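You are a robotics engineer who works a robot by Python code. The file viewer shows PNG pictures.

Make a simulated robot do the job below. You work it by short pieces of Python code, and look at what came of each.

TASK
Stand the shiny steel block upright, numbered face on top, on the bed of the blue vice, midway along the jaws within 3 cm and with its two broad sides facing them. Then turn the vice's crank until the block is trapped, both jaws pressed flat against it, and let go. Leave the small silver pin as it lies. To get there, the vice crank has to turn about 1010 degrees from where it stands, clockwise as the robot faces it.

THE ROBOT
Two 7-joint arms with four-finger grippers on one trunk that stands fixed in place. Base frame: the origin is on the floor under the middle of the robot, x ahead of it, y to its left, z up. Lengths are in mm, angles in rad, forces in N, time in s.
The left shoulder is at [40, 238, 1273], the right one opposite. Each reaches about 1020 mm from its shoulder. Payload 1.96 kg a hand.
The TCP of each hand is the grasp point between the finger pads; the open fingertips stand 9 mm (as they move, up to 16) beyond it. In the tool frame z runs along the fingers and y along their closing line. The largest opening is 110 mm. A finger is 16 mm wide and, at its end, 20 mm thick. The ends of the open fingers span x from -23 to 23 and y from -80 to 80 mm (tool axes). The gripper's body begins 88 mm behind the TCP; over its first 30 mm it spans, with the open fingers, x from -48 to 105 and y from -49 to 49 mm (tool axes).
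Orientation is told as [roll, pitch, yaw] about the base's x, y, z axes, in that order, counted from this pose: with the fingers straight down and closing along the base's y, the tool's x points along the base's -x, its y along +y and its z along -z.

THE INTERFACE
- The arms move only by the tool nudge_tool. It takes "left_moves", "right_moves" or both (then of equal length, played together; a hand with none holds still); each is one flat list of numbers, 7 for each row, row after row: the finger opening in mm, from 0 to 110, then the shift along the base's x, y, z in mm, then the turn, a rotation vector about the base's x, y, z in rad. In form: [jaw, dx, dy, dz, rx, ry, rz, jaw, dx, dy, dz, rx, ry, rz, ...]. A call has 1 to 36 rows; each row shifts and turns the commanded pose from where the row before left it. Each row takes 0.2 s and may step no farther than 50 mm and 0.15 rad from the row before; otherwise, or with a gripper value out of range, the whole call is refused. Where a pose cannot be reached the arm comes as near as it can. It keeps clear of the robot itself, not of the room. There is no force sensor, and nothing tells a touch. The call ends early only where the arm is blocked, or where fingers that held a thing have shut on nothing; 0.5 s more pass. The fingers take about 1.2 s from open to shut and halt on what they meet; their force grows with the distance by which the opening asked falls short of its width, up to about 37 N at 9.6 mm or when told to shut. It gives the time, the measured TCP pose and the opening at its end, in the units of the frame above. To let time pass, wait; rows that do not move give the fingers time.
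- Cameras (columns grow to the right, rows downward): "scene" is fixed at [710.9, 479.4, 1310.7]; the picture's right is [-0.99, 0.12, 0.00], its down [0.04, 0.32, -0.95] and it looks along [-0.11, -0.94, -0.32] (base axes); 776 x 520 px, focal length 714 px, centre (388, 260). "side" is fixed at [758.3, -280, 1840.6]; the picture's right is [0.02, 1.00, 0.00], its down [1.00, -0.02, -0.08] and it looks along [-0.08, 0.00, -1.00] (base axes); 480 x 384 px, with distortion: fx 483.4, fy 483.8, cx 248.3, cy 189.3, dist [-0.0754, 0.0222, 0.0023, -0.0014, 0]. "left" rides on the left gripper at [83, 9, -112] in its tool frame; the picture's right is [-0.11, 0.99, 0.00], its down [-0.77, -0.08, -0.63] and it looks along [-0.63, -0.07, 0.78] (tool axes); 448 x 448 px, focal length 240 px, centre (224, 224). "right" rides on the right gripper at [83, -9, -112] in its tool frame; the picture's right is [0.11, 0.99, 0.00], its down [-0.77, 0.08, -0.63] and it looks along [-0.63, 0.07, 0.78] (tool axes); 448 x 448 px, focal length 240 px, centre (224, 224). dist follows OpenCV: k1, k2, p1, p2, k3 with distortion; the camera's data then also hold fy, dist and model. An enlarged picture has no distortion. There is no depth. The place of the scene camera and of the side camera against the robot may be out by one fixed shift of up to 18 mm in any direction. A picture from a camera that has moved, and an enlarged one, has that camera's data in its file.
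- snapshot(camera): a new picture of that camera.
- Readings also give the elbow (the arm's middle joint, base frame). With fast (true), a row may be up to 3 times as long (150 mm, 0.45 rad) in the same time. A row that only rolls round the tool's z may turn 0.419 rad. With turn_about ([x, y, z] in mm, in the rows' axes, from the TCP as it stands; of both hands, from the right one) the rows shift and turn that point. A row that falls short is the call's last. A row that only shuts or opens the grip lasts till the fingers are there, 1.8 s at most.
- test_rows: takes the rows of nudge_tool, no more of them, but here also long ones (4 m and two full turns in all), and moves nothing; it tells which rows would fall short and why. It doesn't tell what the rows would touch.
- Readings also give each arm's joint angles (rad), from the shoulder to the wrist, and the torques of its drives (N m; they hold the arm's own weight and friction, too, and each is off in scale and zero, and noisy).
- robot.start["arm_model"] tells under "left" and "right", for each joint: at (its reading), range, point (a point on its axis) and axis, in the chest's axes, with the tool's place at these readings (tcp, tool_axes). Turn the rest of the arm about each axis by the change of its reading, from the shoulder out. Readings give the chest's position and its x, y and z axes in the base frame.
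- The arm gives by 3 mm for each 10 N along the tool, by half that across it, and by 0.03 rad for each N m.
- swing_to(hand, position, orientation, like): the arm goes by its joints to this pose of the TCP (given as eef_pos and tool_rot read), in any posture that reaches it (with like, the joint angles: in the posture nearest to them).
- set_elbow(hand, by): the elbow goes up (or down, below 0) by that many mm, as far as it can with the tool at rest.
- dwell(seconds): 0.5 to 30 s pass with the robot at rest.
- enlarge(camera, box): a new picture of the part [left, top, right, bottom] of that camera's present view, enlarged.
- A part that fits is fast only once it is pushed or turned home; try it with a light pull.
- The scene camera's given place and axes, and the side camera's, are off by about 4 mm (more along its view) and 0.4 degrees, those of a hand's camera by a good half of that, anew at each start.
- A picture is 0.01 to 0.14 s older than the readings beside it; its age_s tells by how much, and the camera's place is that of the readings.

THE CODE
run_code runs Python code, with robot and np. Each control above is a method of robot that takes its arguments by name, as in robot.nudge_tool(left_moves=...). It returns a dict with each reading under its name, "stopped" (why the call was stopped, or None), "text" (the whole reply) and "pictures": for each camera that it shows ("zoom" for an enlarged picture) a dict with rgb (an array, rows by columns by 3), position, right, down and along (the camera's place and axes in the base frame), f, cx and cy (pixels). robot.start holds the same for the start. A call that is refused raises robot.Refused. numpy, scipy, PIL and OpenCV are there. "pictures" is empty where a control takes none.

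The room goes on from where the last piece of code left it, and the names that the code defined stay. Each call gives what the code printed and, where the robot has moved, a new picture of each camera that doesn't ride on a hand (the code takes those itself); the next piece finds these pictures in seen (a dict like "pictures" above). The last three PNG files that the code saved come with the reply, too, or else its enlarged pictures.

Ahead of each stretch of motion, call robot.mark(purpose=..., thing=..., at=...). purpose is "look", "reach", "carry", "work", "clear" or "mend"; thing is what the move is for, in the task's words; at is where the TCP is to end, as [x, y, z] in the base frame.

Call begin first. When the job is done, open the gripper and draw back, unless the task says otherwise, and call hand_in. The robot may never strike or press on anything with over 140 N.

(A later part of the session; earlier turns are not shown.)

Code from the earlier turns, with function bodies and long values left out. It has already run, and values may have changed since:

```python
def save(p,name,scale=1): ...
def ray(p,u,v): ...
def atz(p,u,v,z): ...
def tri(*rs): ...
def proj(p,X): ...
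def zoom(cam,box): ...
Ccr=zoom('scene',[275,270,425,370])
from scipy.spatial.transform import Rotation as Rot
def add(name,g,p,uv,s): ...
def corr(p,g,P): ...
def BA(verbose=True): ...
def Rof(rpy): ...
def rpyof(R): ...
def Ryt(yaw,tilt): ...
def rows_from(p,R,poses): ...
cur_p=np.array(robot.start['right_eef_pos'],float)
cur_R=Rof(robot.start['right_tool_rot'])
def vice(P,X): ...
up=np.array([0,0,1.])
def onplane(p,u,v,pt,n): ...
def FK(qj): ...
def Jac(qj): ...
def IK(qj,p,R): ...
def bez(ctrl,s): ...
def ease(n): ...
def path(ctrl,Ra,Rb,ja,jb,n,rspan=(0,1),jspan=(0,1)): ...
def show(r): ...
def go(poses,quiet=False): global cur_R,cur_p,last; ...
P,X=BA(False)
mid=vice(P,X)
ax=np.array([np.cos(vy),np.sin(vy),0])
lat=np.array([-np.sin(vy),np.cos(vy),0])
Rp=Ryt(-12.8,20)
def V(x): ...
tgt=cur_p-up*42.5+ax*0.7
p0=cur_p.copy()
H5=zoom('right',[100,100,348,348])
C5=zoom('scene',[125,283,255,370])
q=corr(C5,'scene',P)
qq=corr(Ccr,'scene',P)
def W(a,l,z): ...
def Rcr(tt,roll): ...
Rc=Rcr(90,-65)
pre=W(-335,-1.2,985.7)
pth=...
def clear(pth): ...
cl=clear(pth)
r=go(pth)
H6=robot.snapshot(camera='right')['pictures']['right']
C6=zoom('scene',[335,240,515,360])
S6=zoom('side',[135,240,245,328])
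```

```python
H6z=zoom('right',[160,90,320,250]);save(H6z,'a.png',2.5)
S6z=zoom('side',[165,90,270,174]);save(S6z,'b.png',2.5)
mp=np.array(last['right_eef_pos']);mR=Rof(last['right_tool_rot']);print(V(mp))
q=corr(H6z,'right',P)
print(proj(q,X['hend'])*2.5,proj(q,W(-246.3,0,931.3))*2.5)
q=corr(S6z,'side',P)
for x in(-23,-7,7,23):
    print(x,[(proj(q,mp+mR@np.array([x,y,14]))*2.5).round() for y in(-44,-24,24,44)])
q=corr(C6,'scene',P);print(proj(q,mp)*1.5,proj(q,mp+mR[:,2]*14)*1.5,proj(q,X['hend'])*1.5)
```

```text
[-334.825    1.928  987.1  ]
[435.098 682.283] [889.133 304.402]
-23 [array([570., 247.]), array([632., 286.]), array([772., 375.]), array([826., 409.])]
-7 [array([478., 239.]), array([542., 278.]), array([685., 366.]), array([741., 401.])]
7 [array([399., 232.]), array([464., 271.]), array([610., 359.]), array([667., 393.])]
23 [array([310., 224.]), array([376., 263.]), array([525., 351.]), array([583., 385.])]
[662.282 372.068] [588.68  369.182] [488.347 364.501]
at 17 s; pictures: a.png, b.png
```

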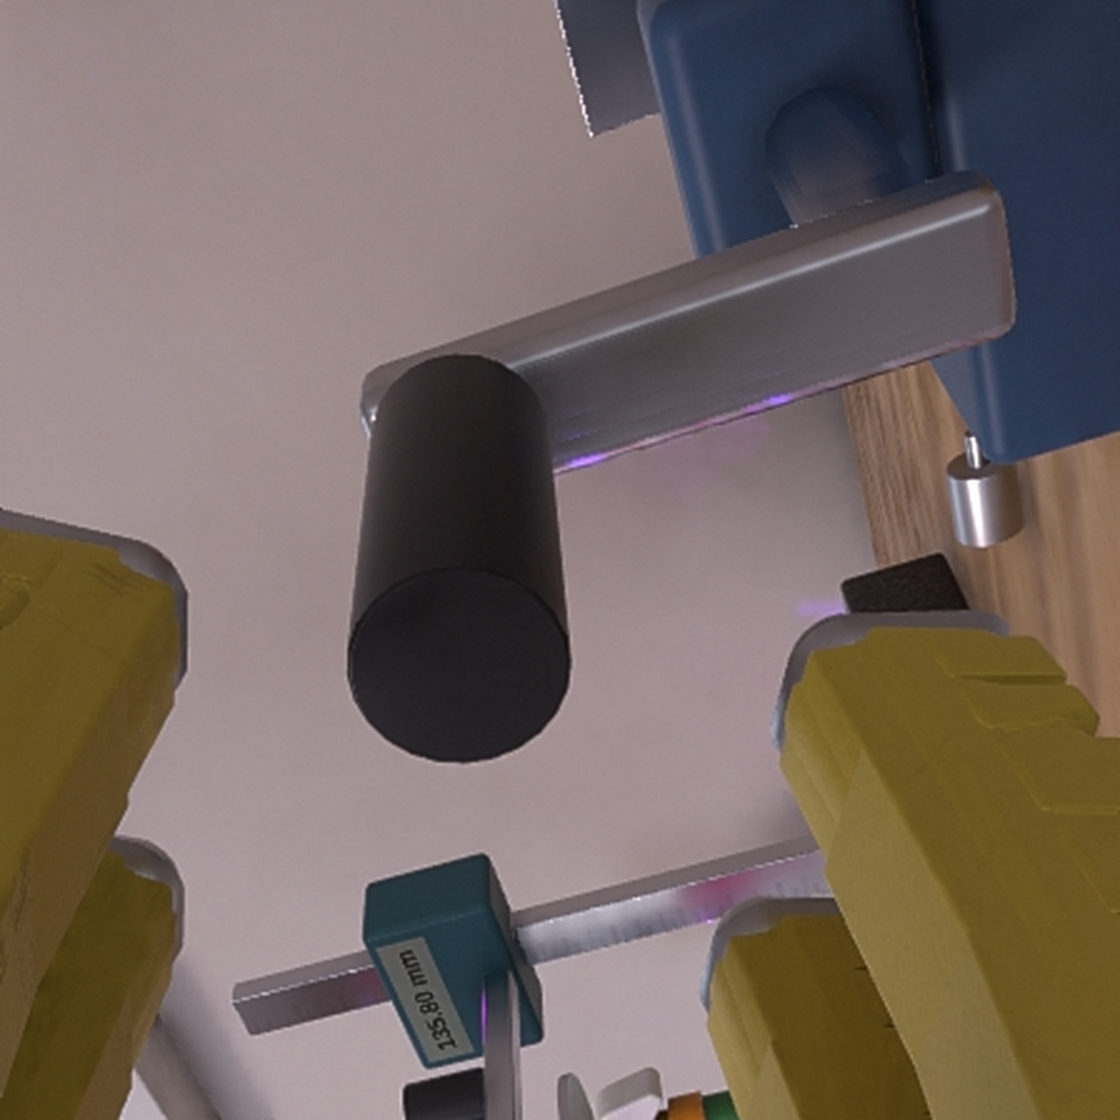

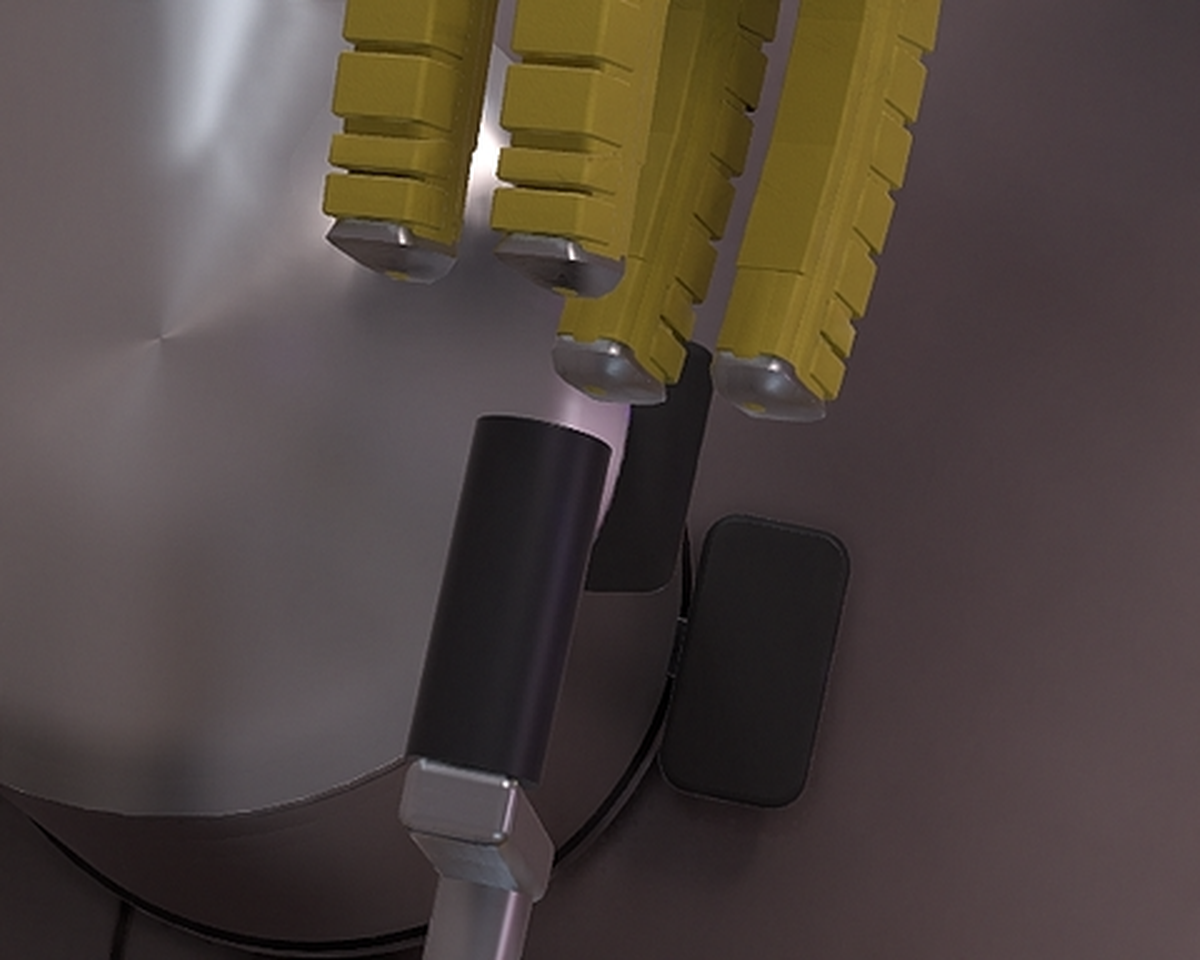

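```python
qs=corr(S6z,'side',P);qc=corr(C6,'scene',P)
tips=[atz(qs,u/2.5,v/2.5,(mp+mR@np.array([x,y,18]))[2]) for (u,v),(x,y) in zip([(398,275),(566,290),(596,392),(757,409)],[(15,-33),(-15,-33),(15,33),(-15,33)])]
print([ (mR.T@(t-mp)).round(1) for t in tips])
tm=np.mean(tips,axis=0);uv=proj(qs,tm)
tcn,e=tri(ray(qs,*uv),ray(qc,561/1.5,369/1.5));print(V(tcn),e)
he,e=tri(ray(qs,545/2.5,432/2.5),ray(qc,485/1.5,363/1.5));print(V(he),e)
q=corr(H6z,'right',P)
x=onplane(q,460/2.5,665/2.5,W(-301.3,0,0),ax);print(V(x),mR.T@(x-mp))
# finger symmetry in the hand camera
for uv,xx in [((180,592),23),((176,682),7),((808,650),23),((780,745),7)]:
    x=onplane(q,uv[0]/2.5,uv[1]/2.5,mp+mR[:,2]*11,mR[:,2]);print(mR.T@(x-mp))
```

```text
[array([ 13.3, -32.2,  17.6]), array([-16.7, -32.2,  17.6]), array([14. , 33.5, 17.4]), array([-16.2,  33.6,  17.5])]
[-316.368    3.684  987.816] [0.8, 0.8]
[-301.605    0.807  987.259] [0.7, 0.7]
[-301.3     -0.392  983.82 ] [ 3.508  1.988 33.523]
[ 20.179 -22.252  11.   ]
[ 11.95  -22.517  11.   ]
[20.564 28.484 11.   ]
[11.456 28.299 11.   ]
at 17 s; pictures: none, as the robot has not moved
```

```python
g0=W(-275,-3.6,985.4)
robot.mark(purpose='reach',thing="vice's crank",at=[float(v) for v in g0])
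r=go(path([cur_p,g0-ax*35,g0],Rc,Rc,50,40,6),quiet=True);print(V(np.array(r['right_eef_pos'])),r['right_joint torques'])
r=go([(12,cur_p,cur_R)]);print(V(np.array(r['right_eef_pos'])))
H7=zoom('right',[140,110,320,290]);save(H7,'a.png',2)
C7=zoom('scene',[335,250,485,350]);save(C7,'b.png',1.5)
S7=zoom('side',[165,100,270,184]);save(S7,'c.png',2)
```

```text
[-273.946   -1.982  984.9  ] [10.98, 6.95, 3.71, 7.43, -0.55, -0.99, -0.19]
t 19.9 stopped None
eef_pos [604.8, -344.0, 985.1]
tool_rot [-1.574, -0.438, 1.348]
gripper_width 13.4
joint angles [0.002, 0.316, -0.108, 2.117, 2.412, 0.799, 2.548]
joint torques [9.51, 6.81, 3.33, 6.5, -0.48, -0.81, -0.16]
elbow [70.9, -370.8, 853.6]
cmd [ 603.314 -345.445  985.4  ] [-1.571 -0.436  1.347] err [ 1.486  1.445 -0.3  ] [ 0.001 -0.003 -0.001]
[-273.871   -1.862  985.1  ]
at 20 s; pictures: scene, side, a.png, b.png, c.png
```

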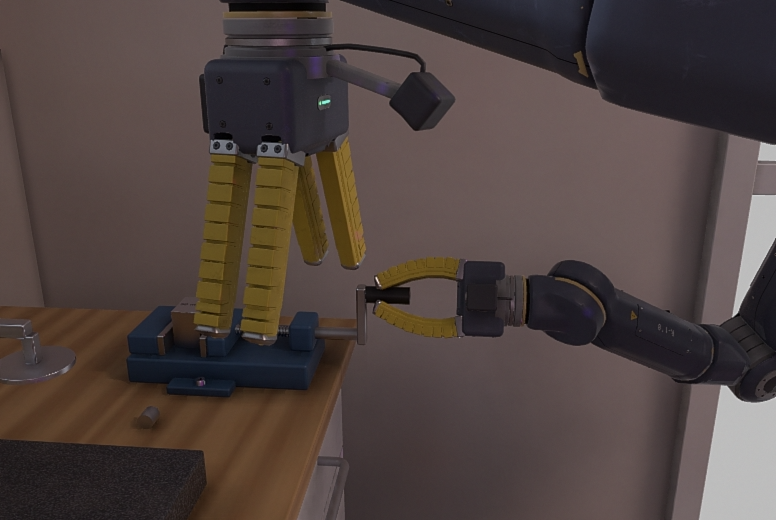

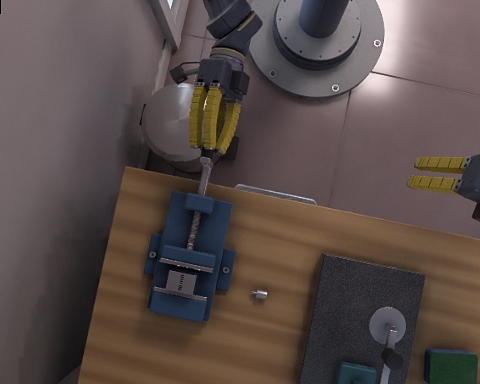

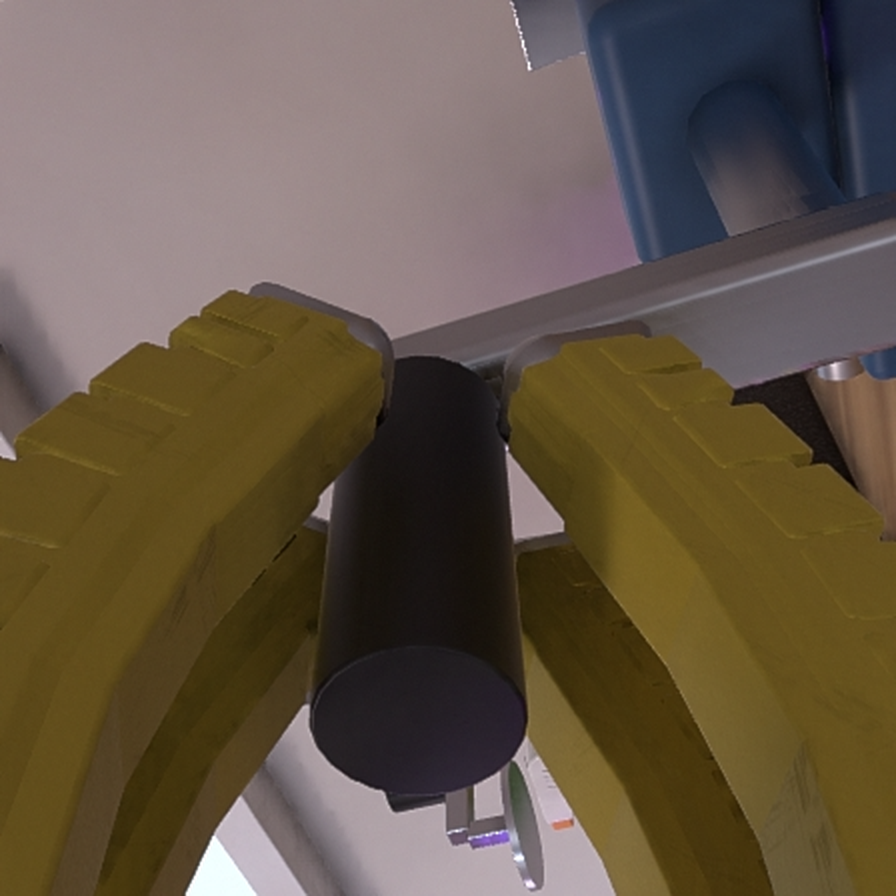

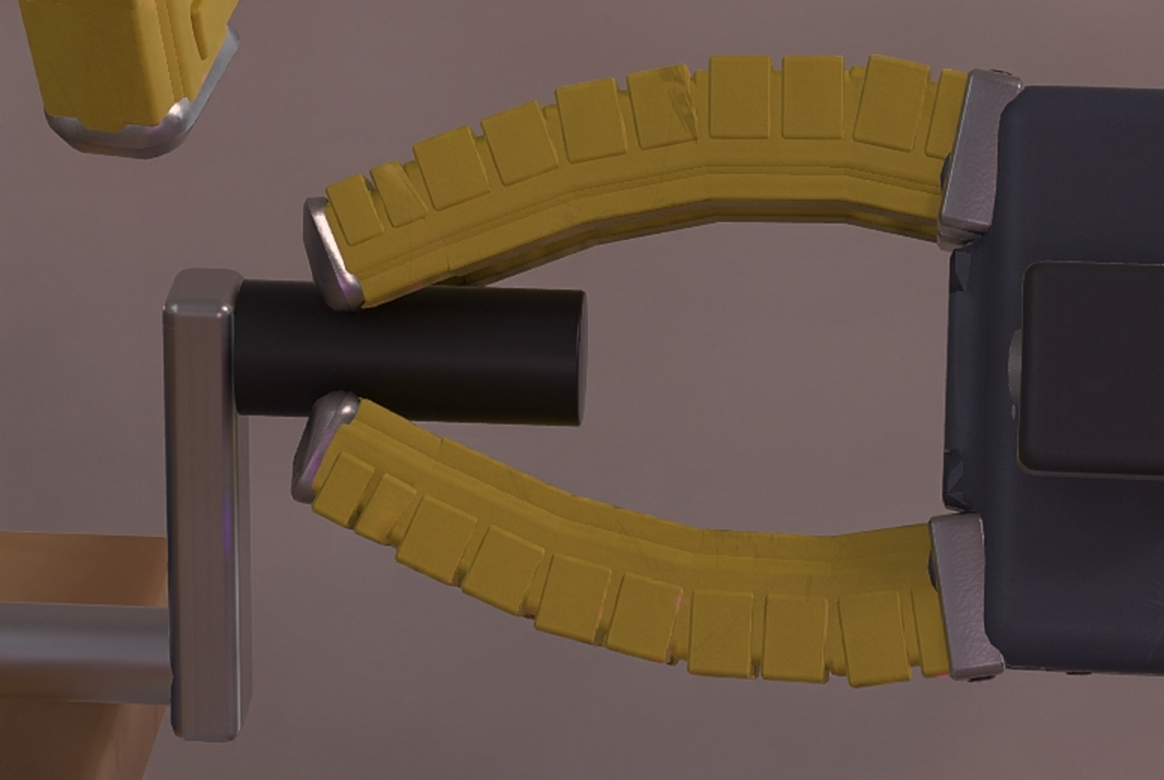

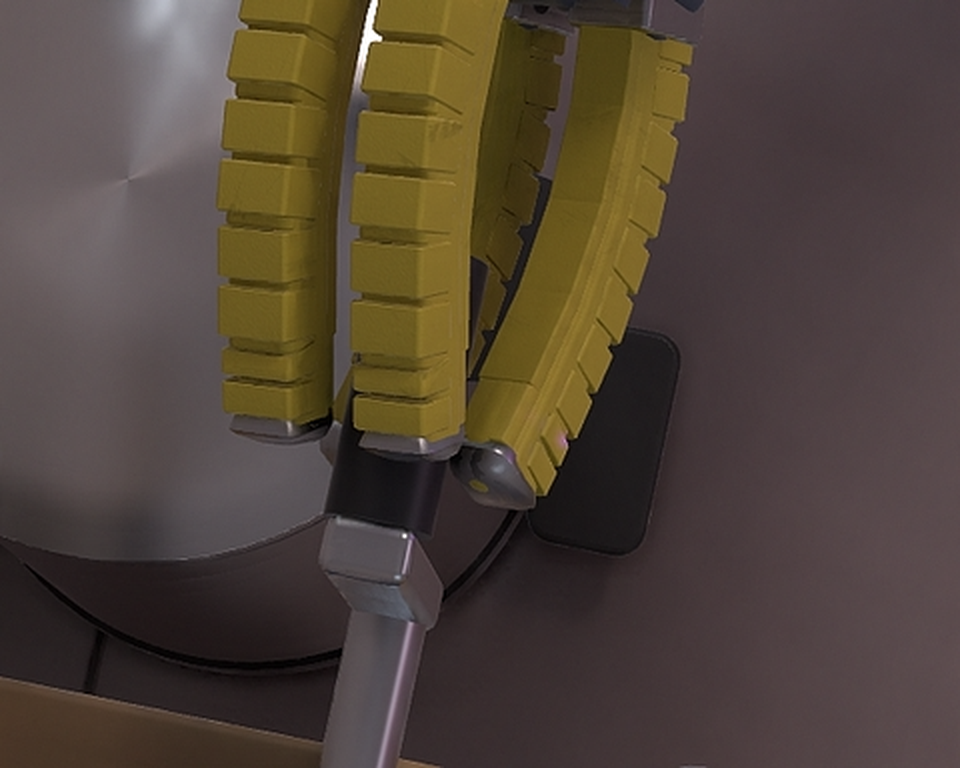

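```python
cen=dict(a=-275.,l=-3.6,z=930.4,r=55.,pitch=2.0)
def cpos(deg):
    a=np.radians(deg);return W(cen['a']+cen['pitch']*deg/360,cen['l']-cen['r']*np.sin(a),cen['z']+cen['r']*np.cos(a))
ang=0
def crank(to,n,j=6,pre=[]):
    global ang
    robot.mark(purpose='work',thing="vice's crank",at=[float(v) for v in cpos(to)])
    r=go(pre+[(j,cpos(ang+(to-ang)*e),Rc) for e in ease(n)]);ang=to
    e=V(np.array(r['right_eef_pos']))-V(cur_p);a=np.radians(to)
    print('err axial,radial,tangential',e[0].round(1),(-e[1]*np.sin(a)+e[2]*np.cos(a)).round(1),(-e[1]*np.cos(a)-e[2]*np.sin(a)).round(1))
    return r
def look():
    global Hc,Cc,Sc
    Hc=zoom('right',[140,110,320,290]);save(Hc,'a.png',2)
    Cc=zoom('scene',[285,275,465,395]);save(Cc,'b.png',1.5)
    Sc=zoom('side',[135,240,245,328]);save(Sc,'c.png',2.5)
r=crank(150,13,pre=[(6,cur_p,cur_R)]);look()
```

```text
t 23.6 stopped None
eef_pos [599.4, -370.8, 883.9]
tool_rot [-1.576, -0.438, 1.349]
gripper_width 8.7
joint angles [-0.087, 0.201, 0.021, 1.883, 2.347, 0.396, 2.78]
joint torques [7.56, 6.45, 2.89, 6.72, -0.14, -0.1, -0.27]
elbow [36.3, -330.0, 837.1]
cmd [ 598.034 -372.446  882.769] [-1.571 -0.436  1.347] err [1.366 1.646 1.131] [ 0.001 -0.005 -0.001]
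err axial,radial,tangential 1.0 -1.9 1.1
at 24 s; pictures: scene, side, a.png, b.png, c.png
```

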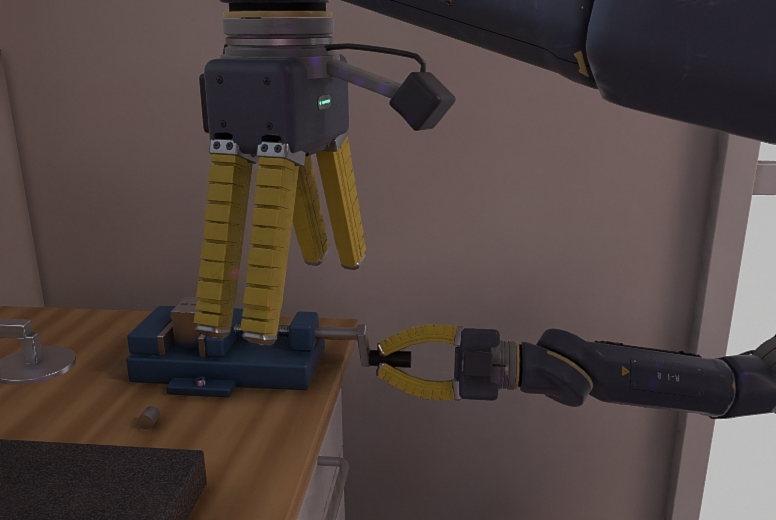

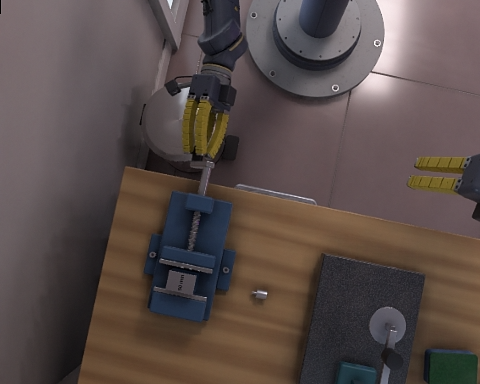

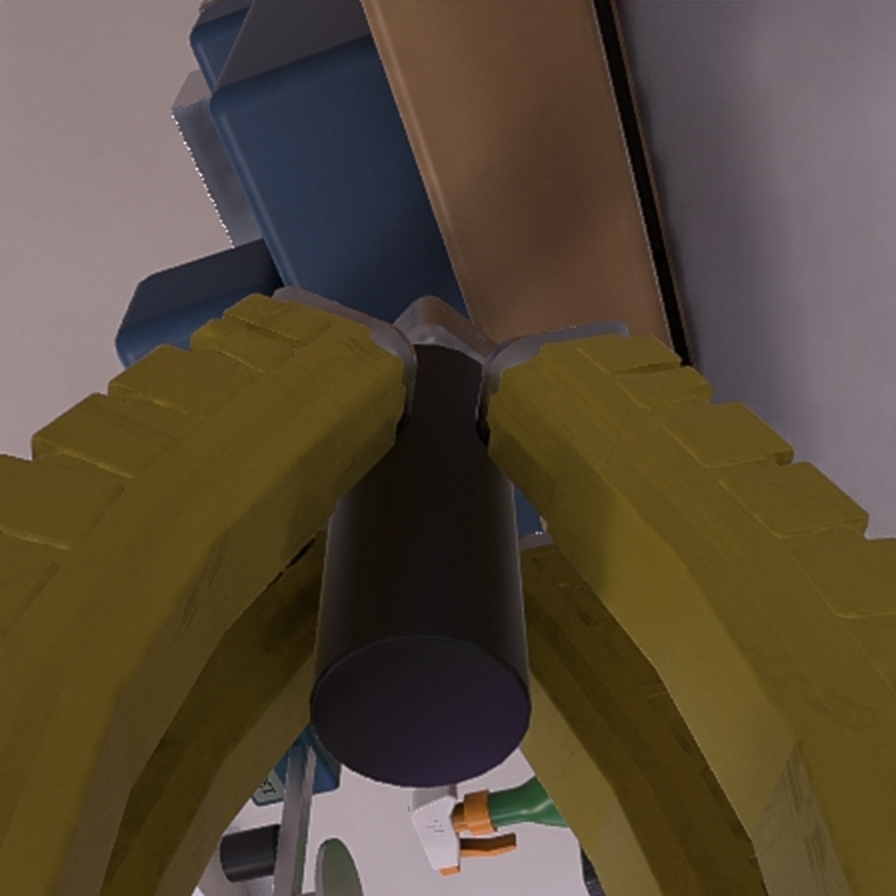

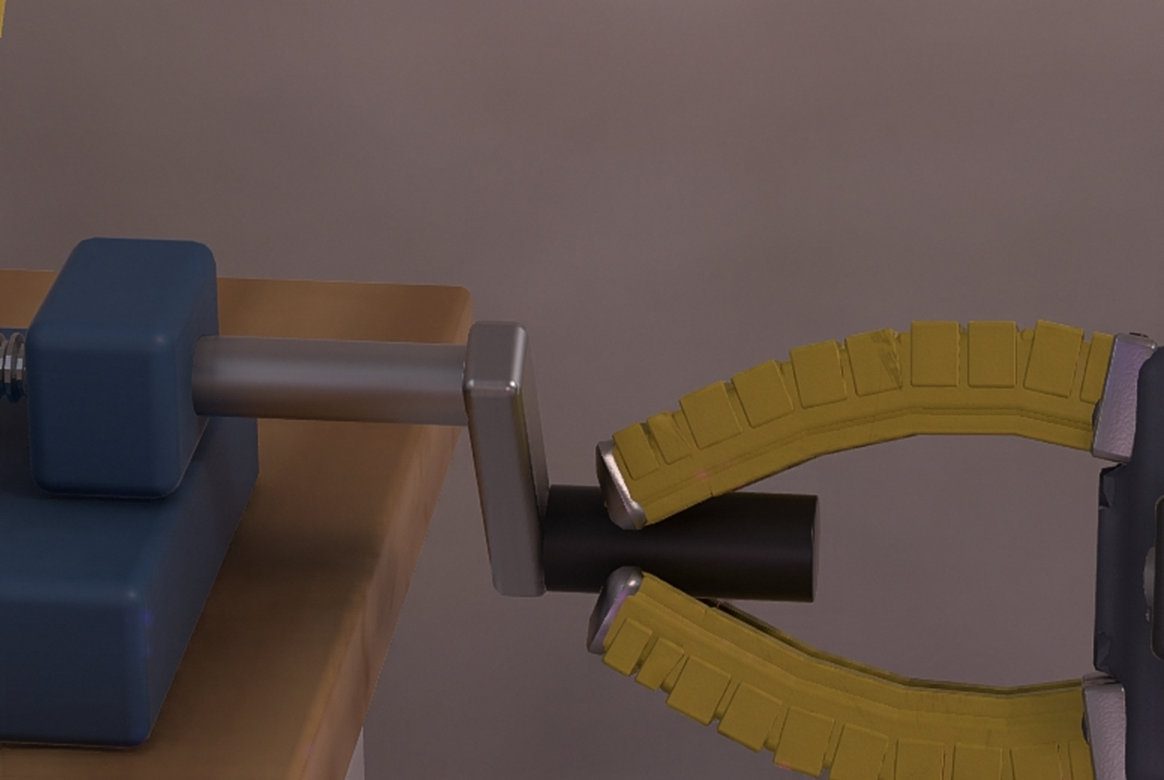

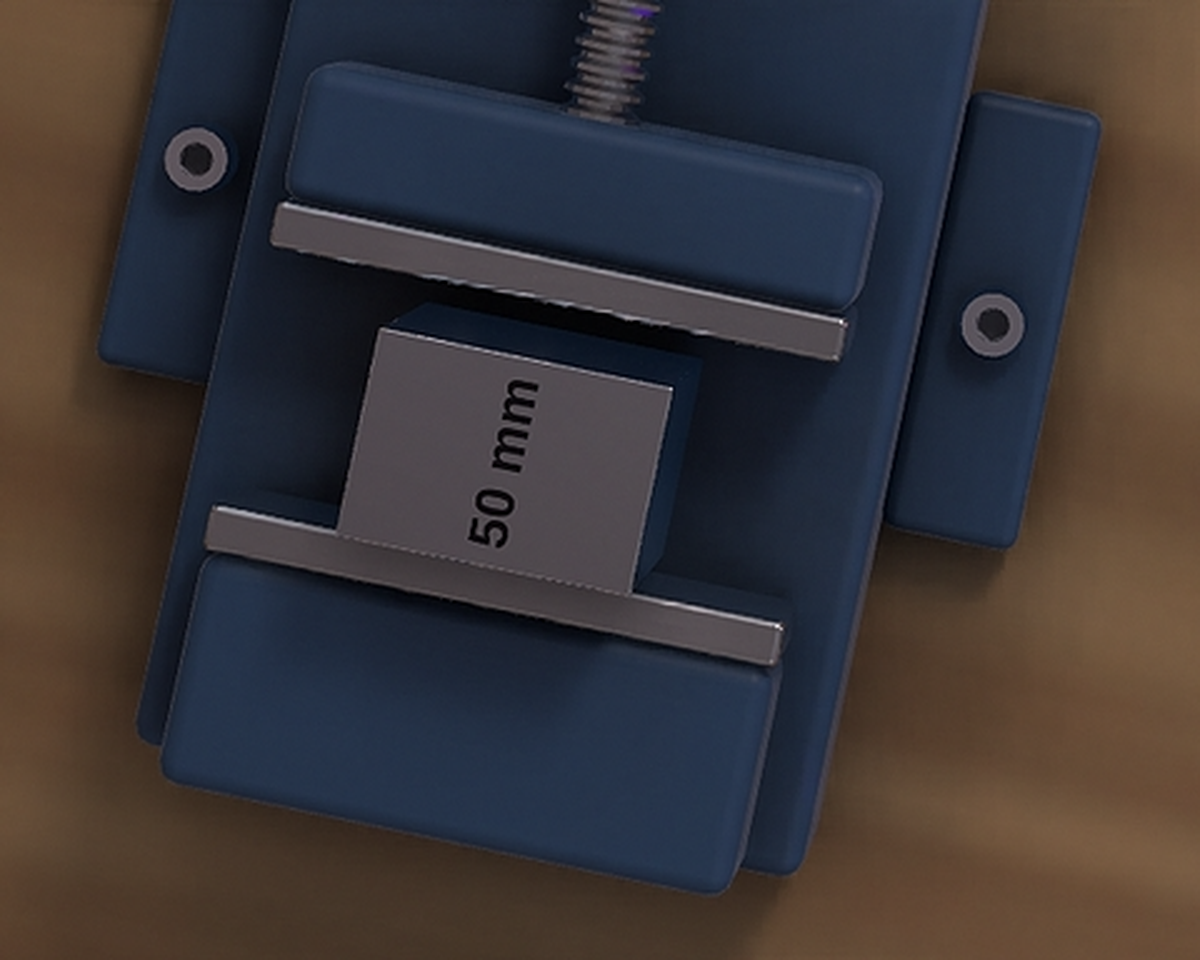

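```python
q=corr(Cc,'scene',P)
print('arm face at shaft',V(onplane(q,467/1.5,386/1.5,mid,lat)))
print('hend',V(onplane(q,816/1.5,549/1.5,mid-lat*27,lat)))
print('hend before',V(onplane(corr(C7,'scene',P),582/1.5,358/1.5,mid,lat)))
Sf=zoom('side',[163,118,243,182]);save(Sf,'a.png',2)
def gap(pic,uv,s=2.5): return V(atz(corr(pic,'side',P),uv[0]/s,uv[1]/s,940))
print(gap(S6,(842,352)),gap(Sc,(840,361)))
```

```text
arm face at shaft [-234.395    0.     931.312]
hend [-301.854  -27.     885.82 ]
hend before [-300.902   -0.     986.693]
[-46.561  49.831 940.   ] [-45.01   49.807 940.   ]
at 24 s; pictures: a.png
```

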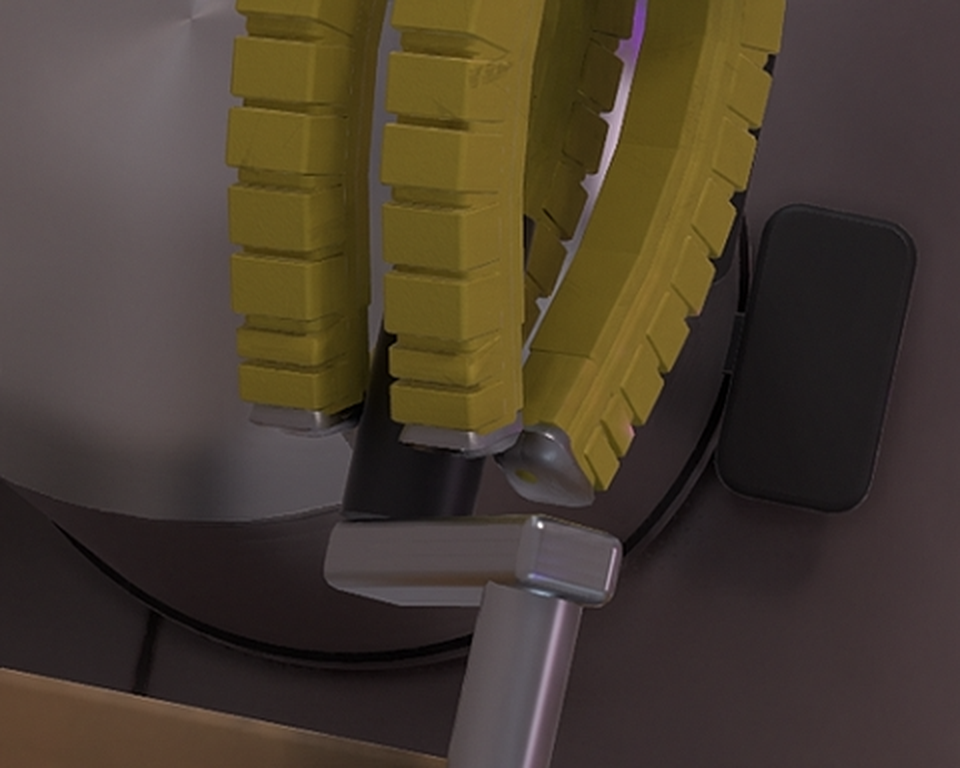

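```python
cen.update(a=-274.5,pitch=0,z=930.8)
r=crank(600,34);look()
```

```text
t 30.8 stopped None
eef_pos [616.5, -297.9, 901.2]
tool_rot [-1.571, -0.438, 1.346]
gripper_width 8.7
joint angles [-0.037, 0.033, -0.009, 1.915, 2.365, 0.45, 2.555]
joint torques [13.3, 2.04, -0.85, 11.76, -0.51, -1.55, -0.19]
elbow [55.8, -252.0, 831.4]
cmd [ 614.354 -299.108  903.3  ] [-1.571 -0.436  1.347] err [ 2.146  1.208 -2.1  ] [ 0.002 -0.001 -0.001]
err axial,radial,tangential 1.8 2.5 -1.0
at 31 s; pictures: scene, side, a.png, b.png, c.png
```

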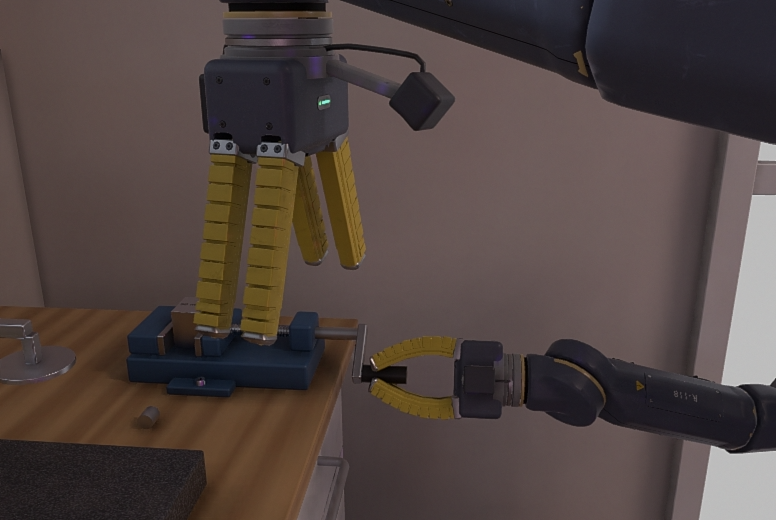

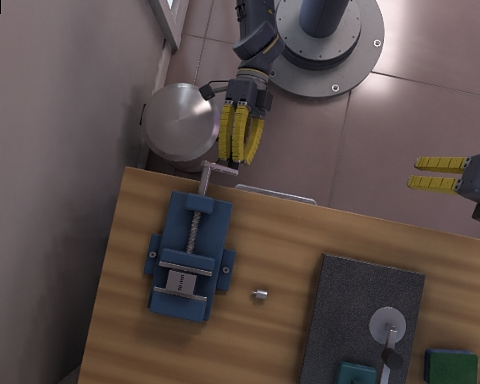

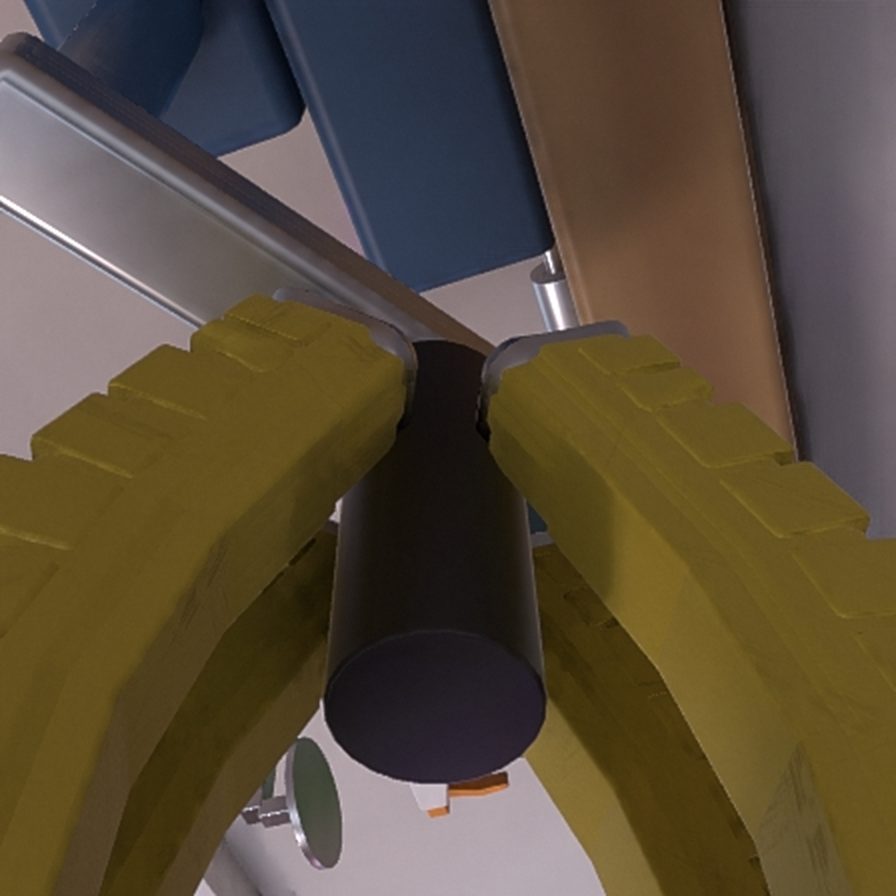

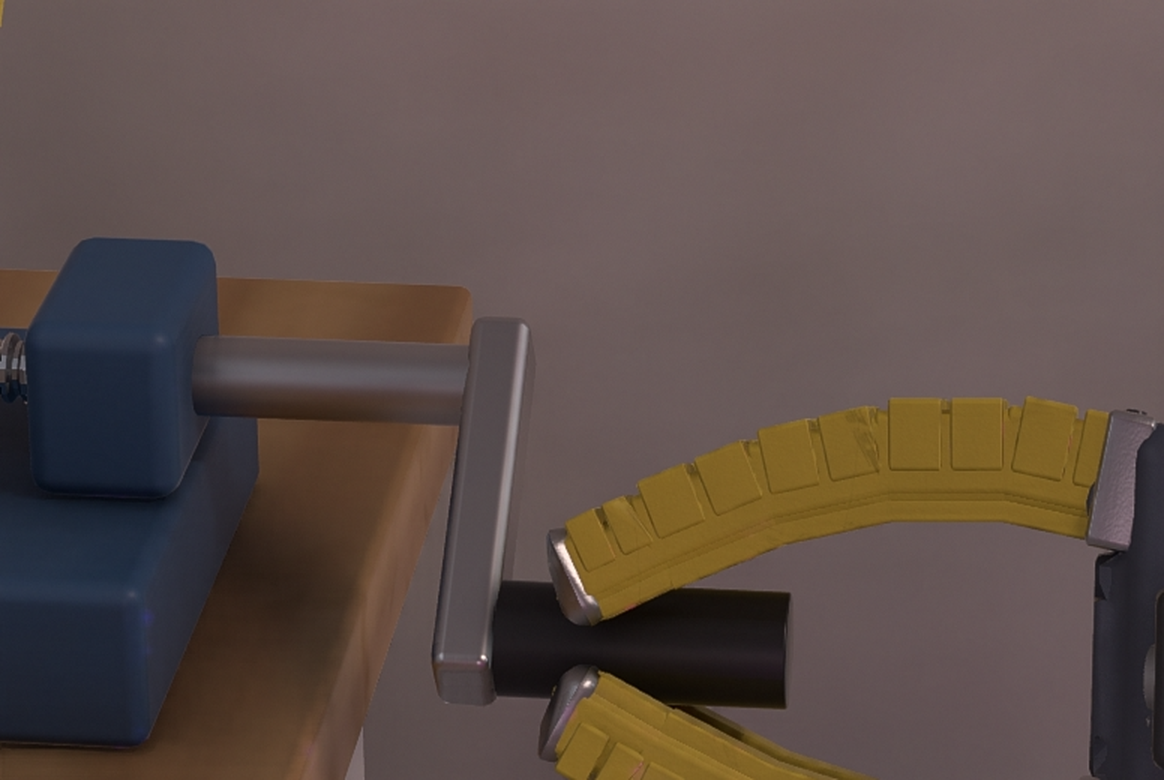

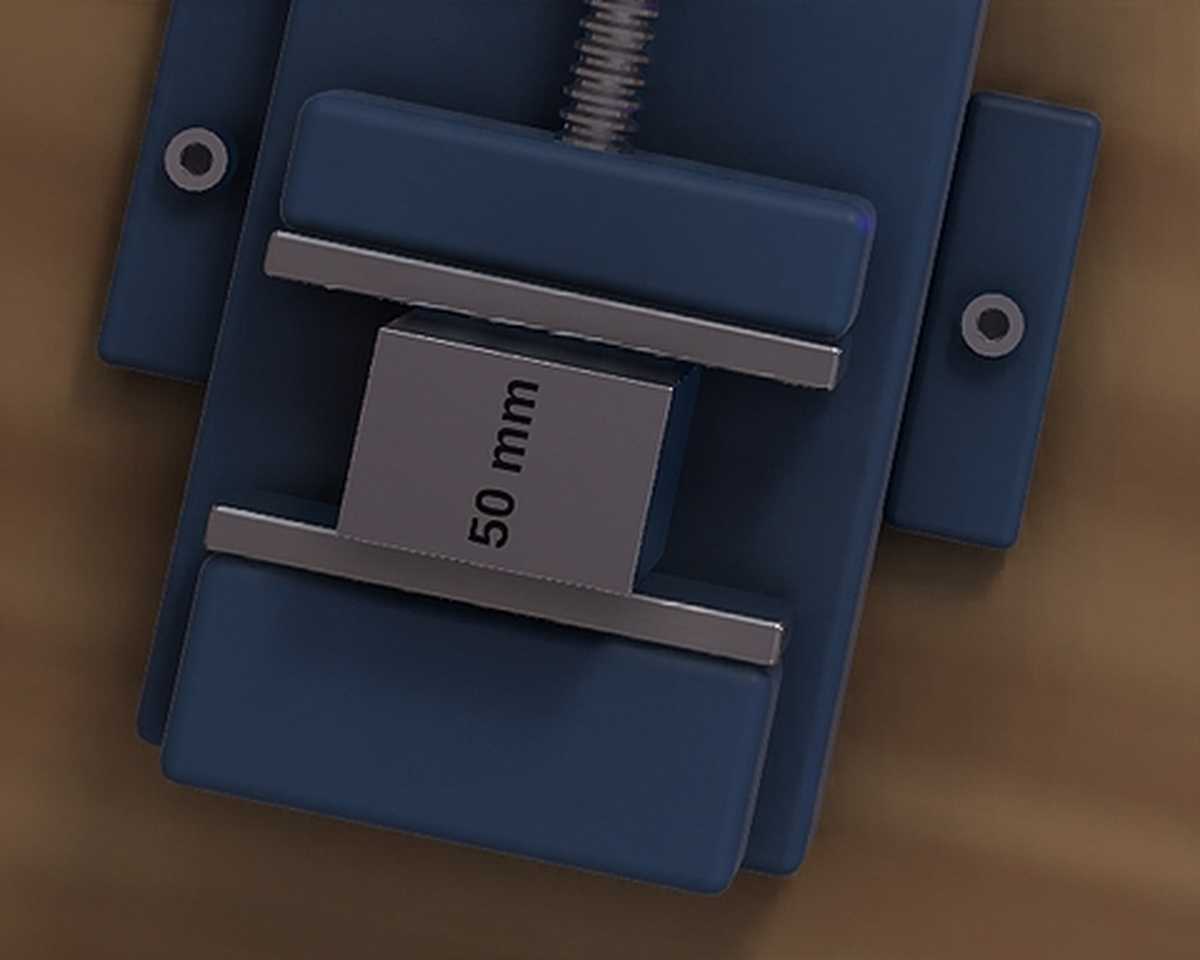

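```python
print(gap(Sc,(834,390)))
log=[(600,last)]
r=crank(985,30);log.append((985,r));look()
```

```text
[-40.03   49.806 940.   ]
t 37.1 stopped None
eef_pos [617.1, -290.3, 925.2]
tool_rot [-1.573, -0.441, 1.347]
gripper_width 8.7
joint angles [-0.023, 0.021, -0.016, 1.969, 2.428, 0.517, 2.436]
joint torques [13.42, 2.74, 2.46, 11.16, -0.56, -1.6, -0.18]
elbow [63.5, -246.3, 832.5]
cmd [ 615.94  -292.126  926.006] [-1.571 -0.436  1.347] err [ 1.16   1.826 -0.806] [ 0.004 -0.003 -0.001]
err axial,radial,tangential 0.7 2.1 -0.6
at 37 s; pictures: scene, side, a.png, b.png, c.png
```

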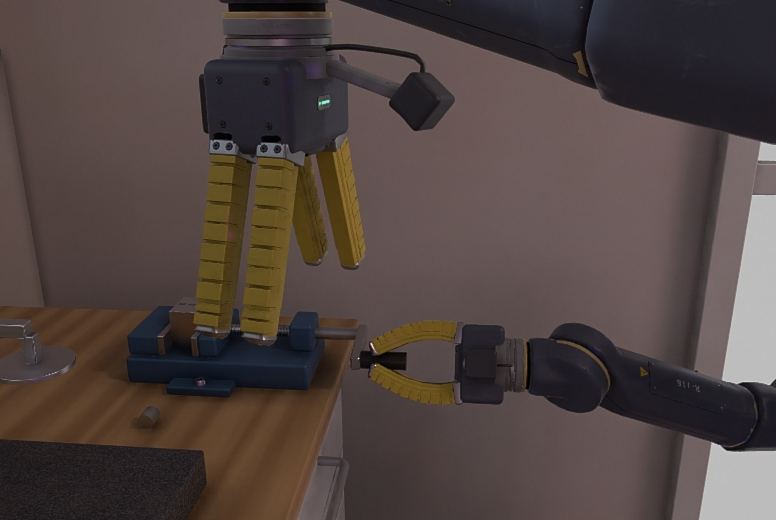

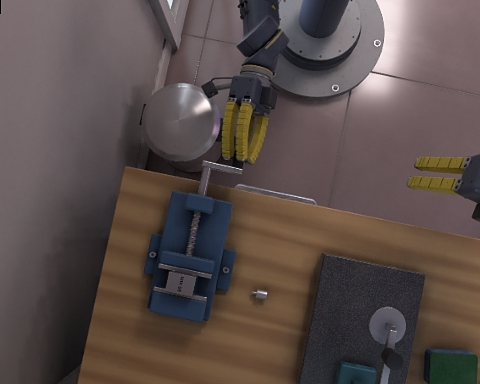

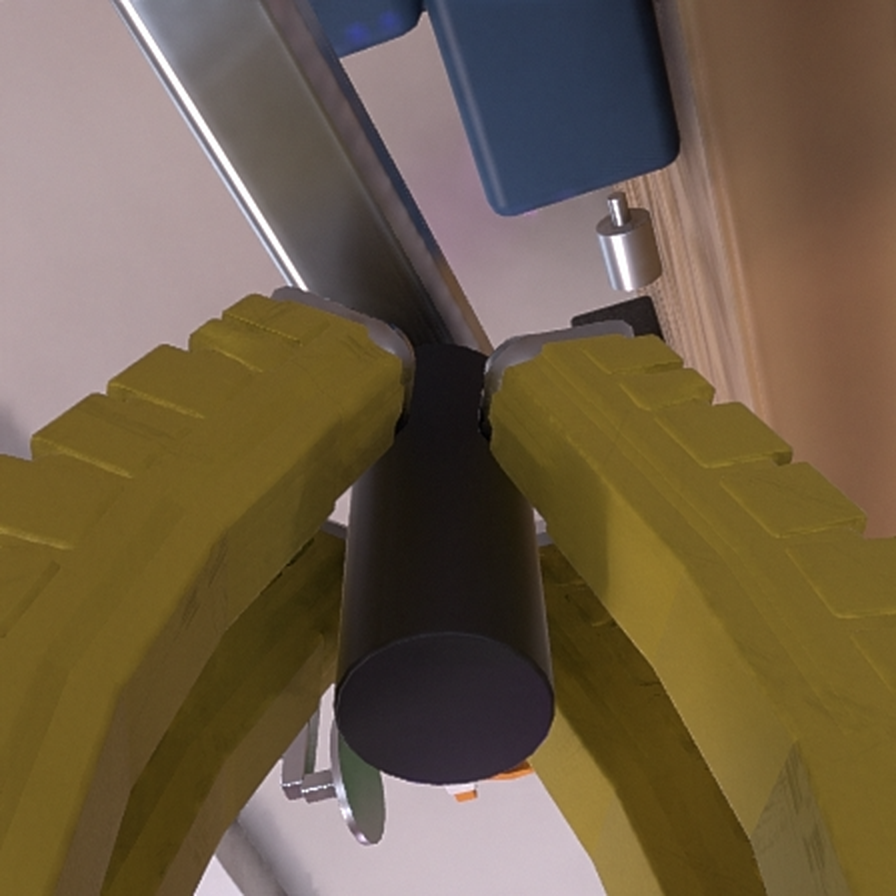

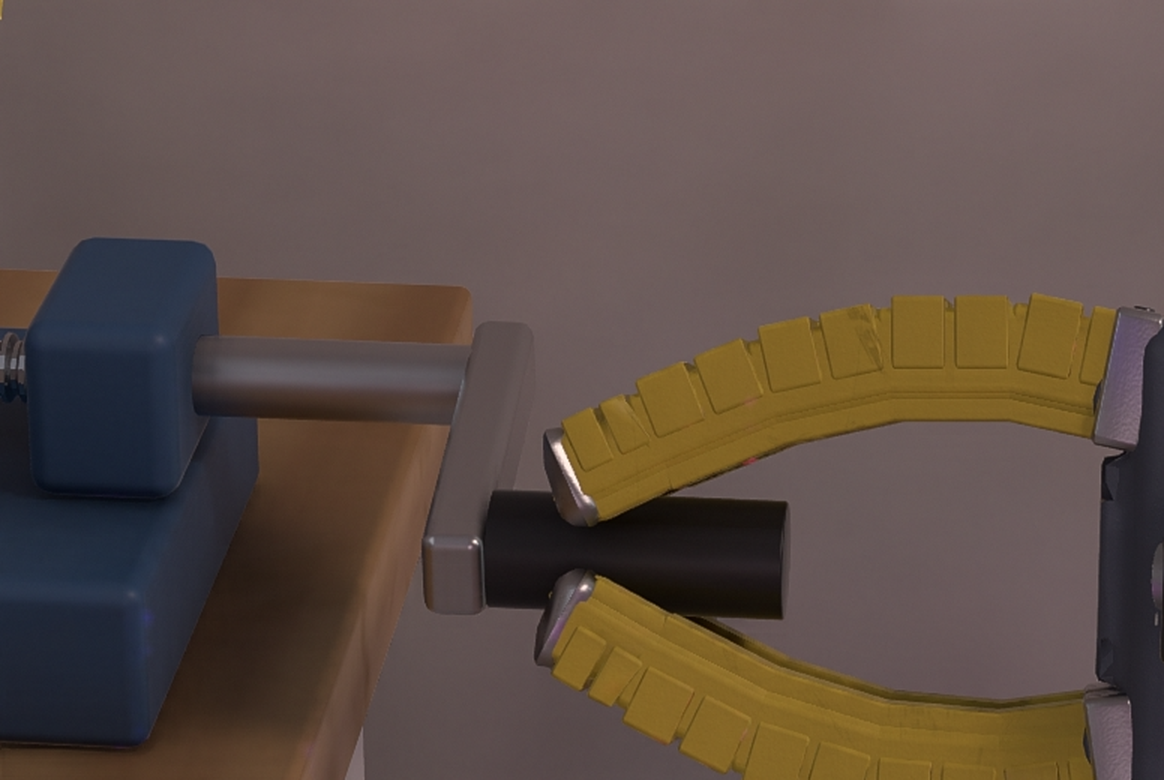

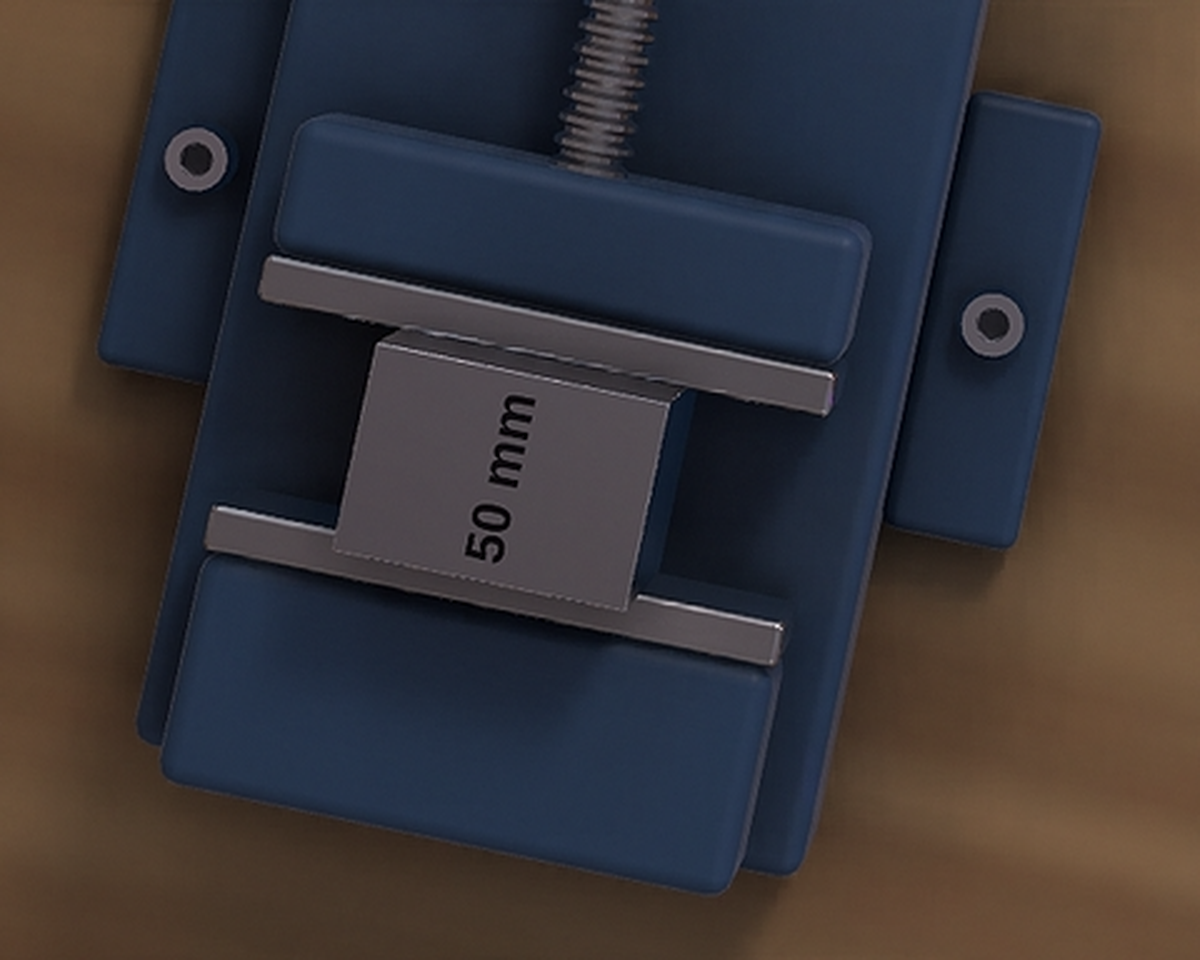

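```python
def crank_angle(pic,near):
    q=corr(pic,'scene',P);g=pic['rgb'].astype(float).mean(2)
    a=np.radians(near);u0,v0=proj(q,W(-296,0.5-55*np.sin(a),931.4+55*np.cos(a)))
    col=g[:,int(u0)-2:int(u0)+3].mean(1);lo=max(0,int(v0)-70);idx=np.where(col[lo:int(v0)+130]<52)[0]+lo
    runs=np.split(idx,np.where(np.diff(idx)>1)[0]+1);run=max(runs,key=len);vm=(run[0]+run[-1]+1)/2
    ds=np.arange(near-45,near+15,.1);vs=np.array([proj(q,W(-296,0.5-55*np.sin(np.radians(d)),931.4+55*np.cos(np.radians(d))))[1] for d in ds])
    return ds[np.argmin(abs(vs-vm))].round(1),len(run)
def force(r,r0):
    J=Jac(r['right_joint angles'])[:3];dt=np.array(r['right_joint torques'])-np.array(r0['right_joint torques'])
    w=np.array([1,1,1,1,5,5,5.]);F=np.linalg.lstsq(J.T*w[:,None],dt*w,rcond=None)[0];return np.array([F@ax,F@lat,F[2]]).round(1)
print('before',crank_angle(Cc,985),gap(Sc,(829,415)))
r=crank(1018,6);log.append((1018,r));look()
print(crank_angle(Cc,1018),force(r,log[1][1]))
```

```text
before (np.float64(982.6), 79) [-35.746  49.834 940.   ]
t 38.7 stopped None
eef_pos [616.9, -292.8, 954.6]
tool_rot [-1.569, -0.44, 1.352]
gripper_width 9.3
joint angles [-0.002, 0.068, -0.042, 2.04, 2.456, 0.632, 2.379]
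joint torques [15.79, 6.62, 7.32, 12.42, -1.84, -1.77, -0.24]
elbow [71.8, -269.3, 827.8]
cmd [ 614.56  -298.2    956.621] [-1.571 -0.436  1.347] err [ 2.34   5.4   -2.021] [0.004 0.001 0.005]
err axial,radial,tangential 1.1 4.2 -4.5
(np.float64(1012.7), 79) [ 2.6 -9.1  4.1]
at 39 s; pictures: scene, side, a.png, b.png, c.png
```

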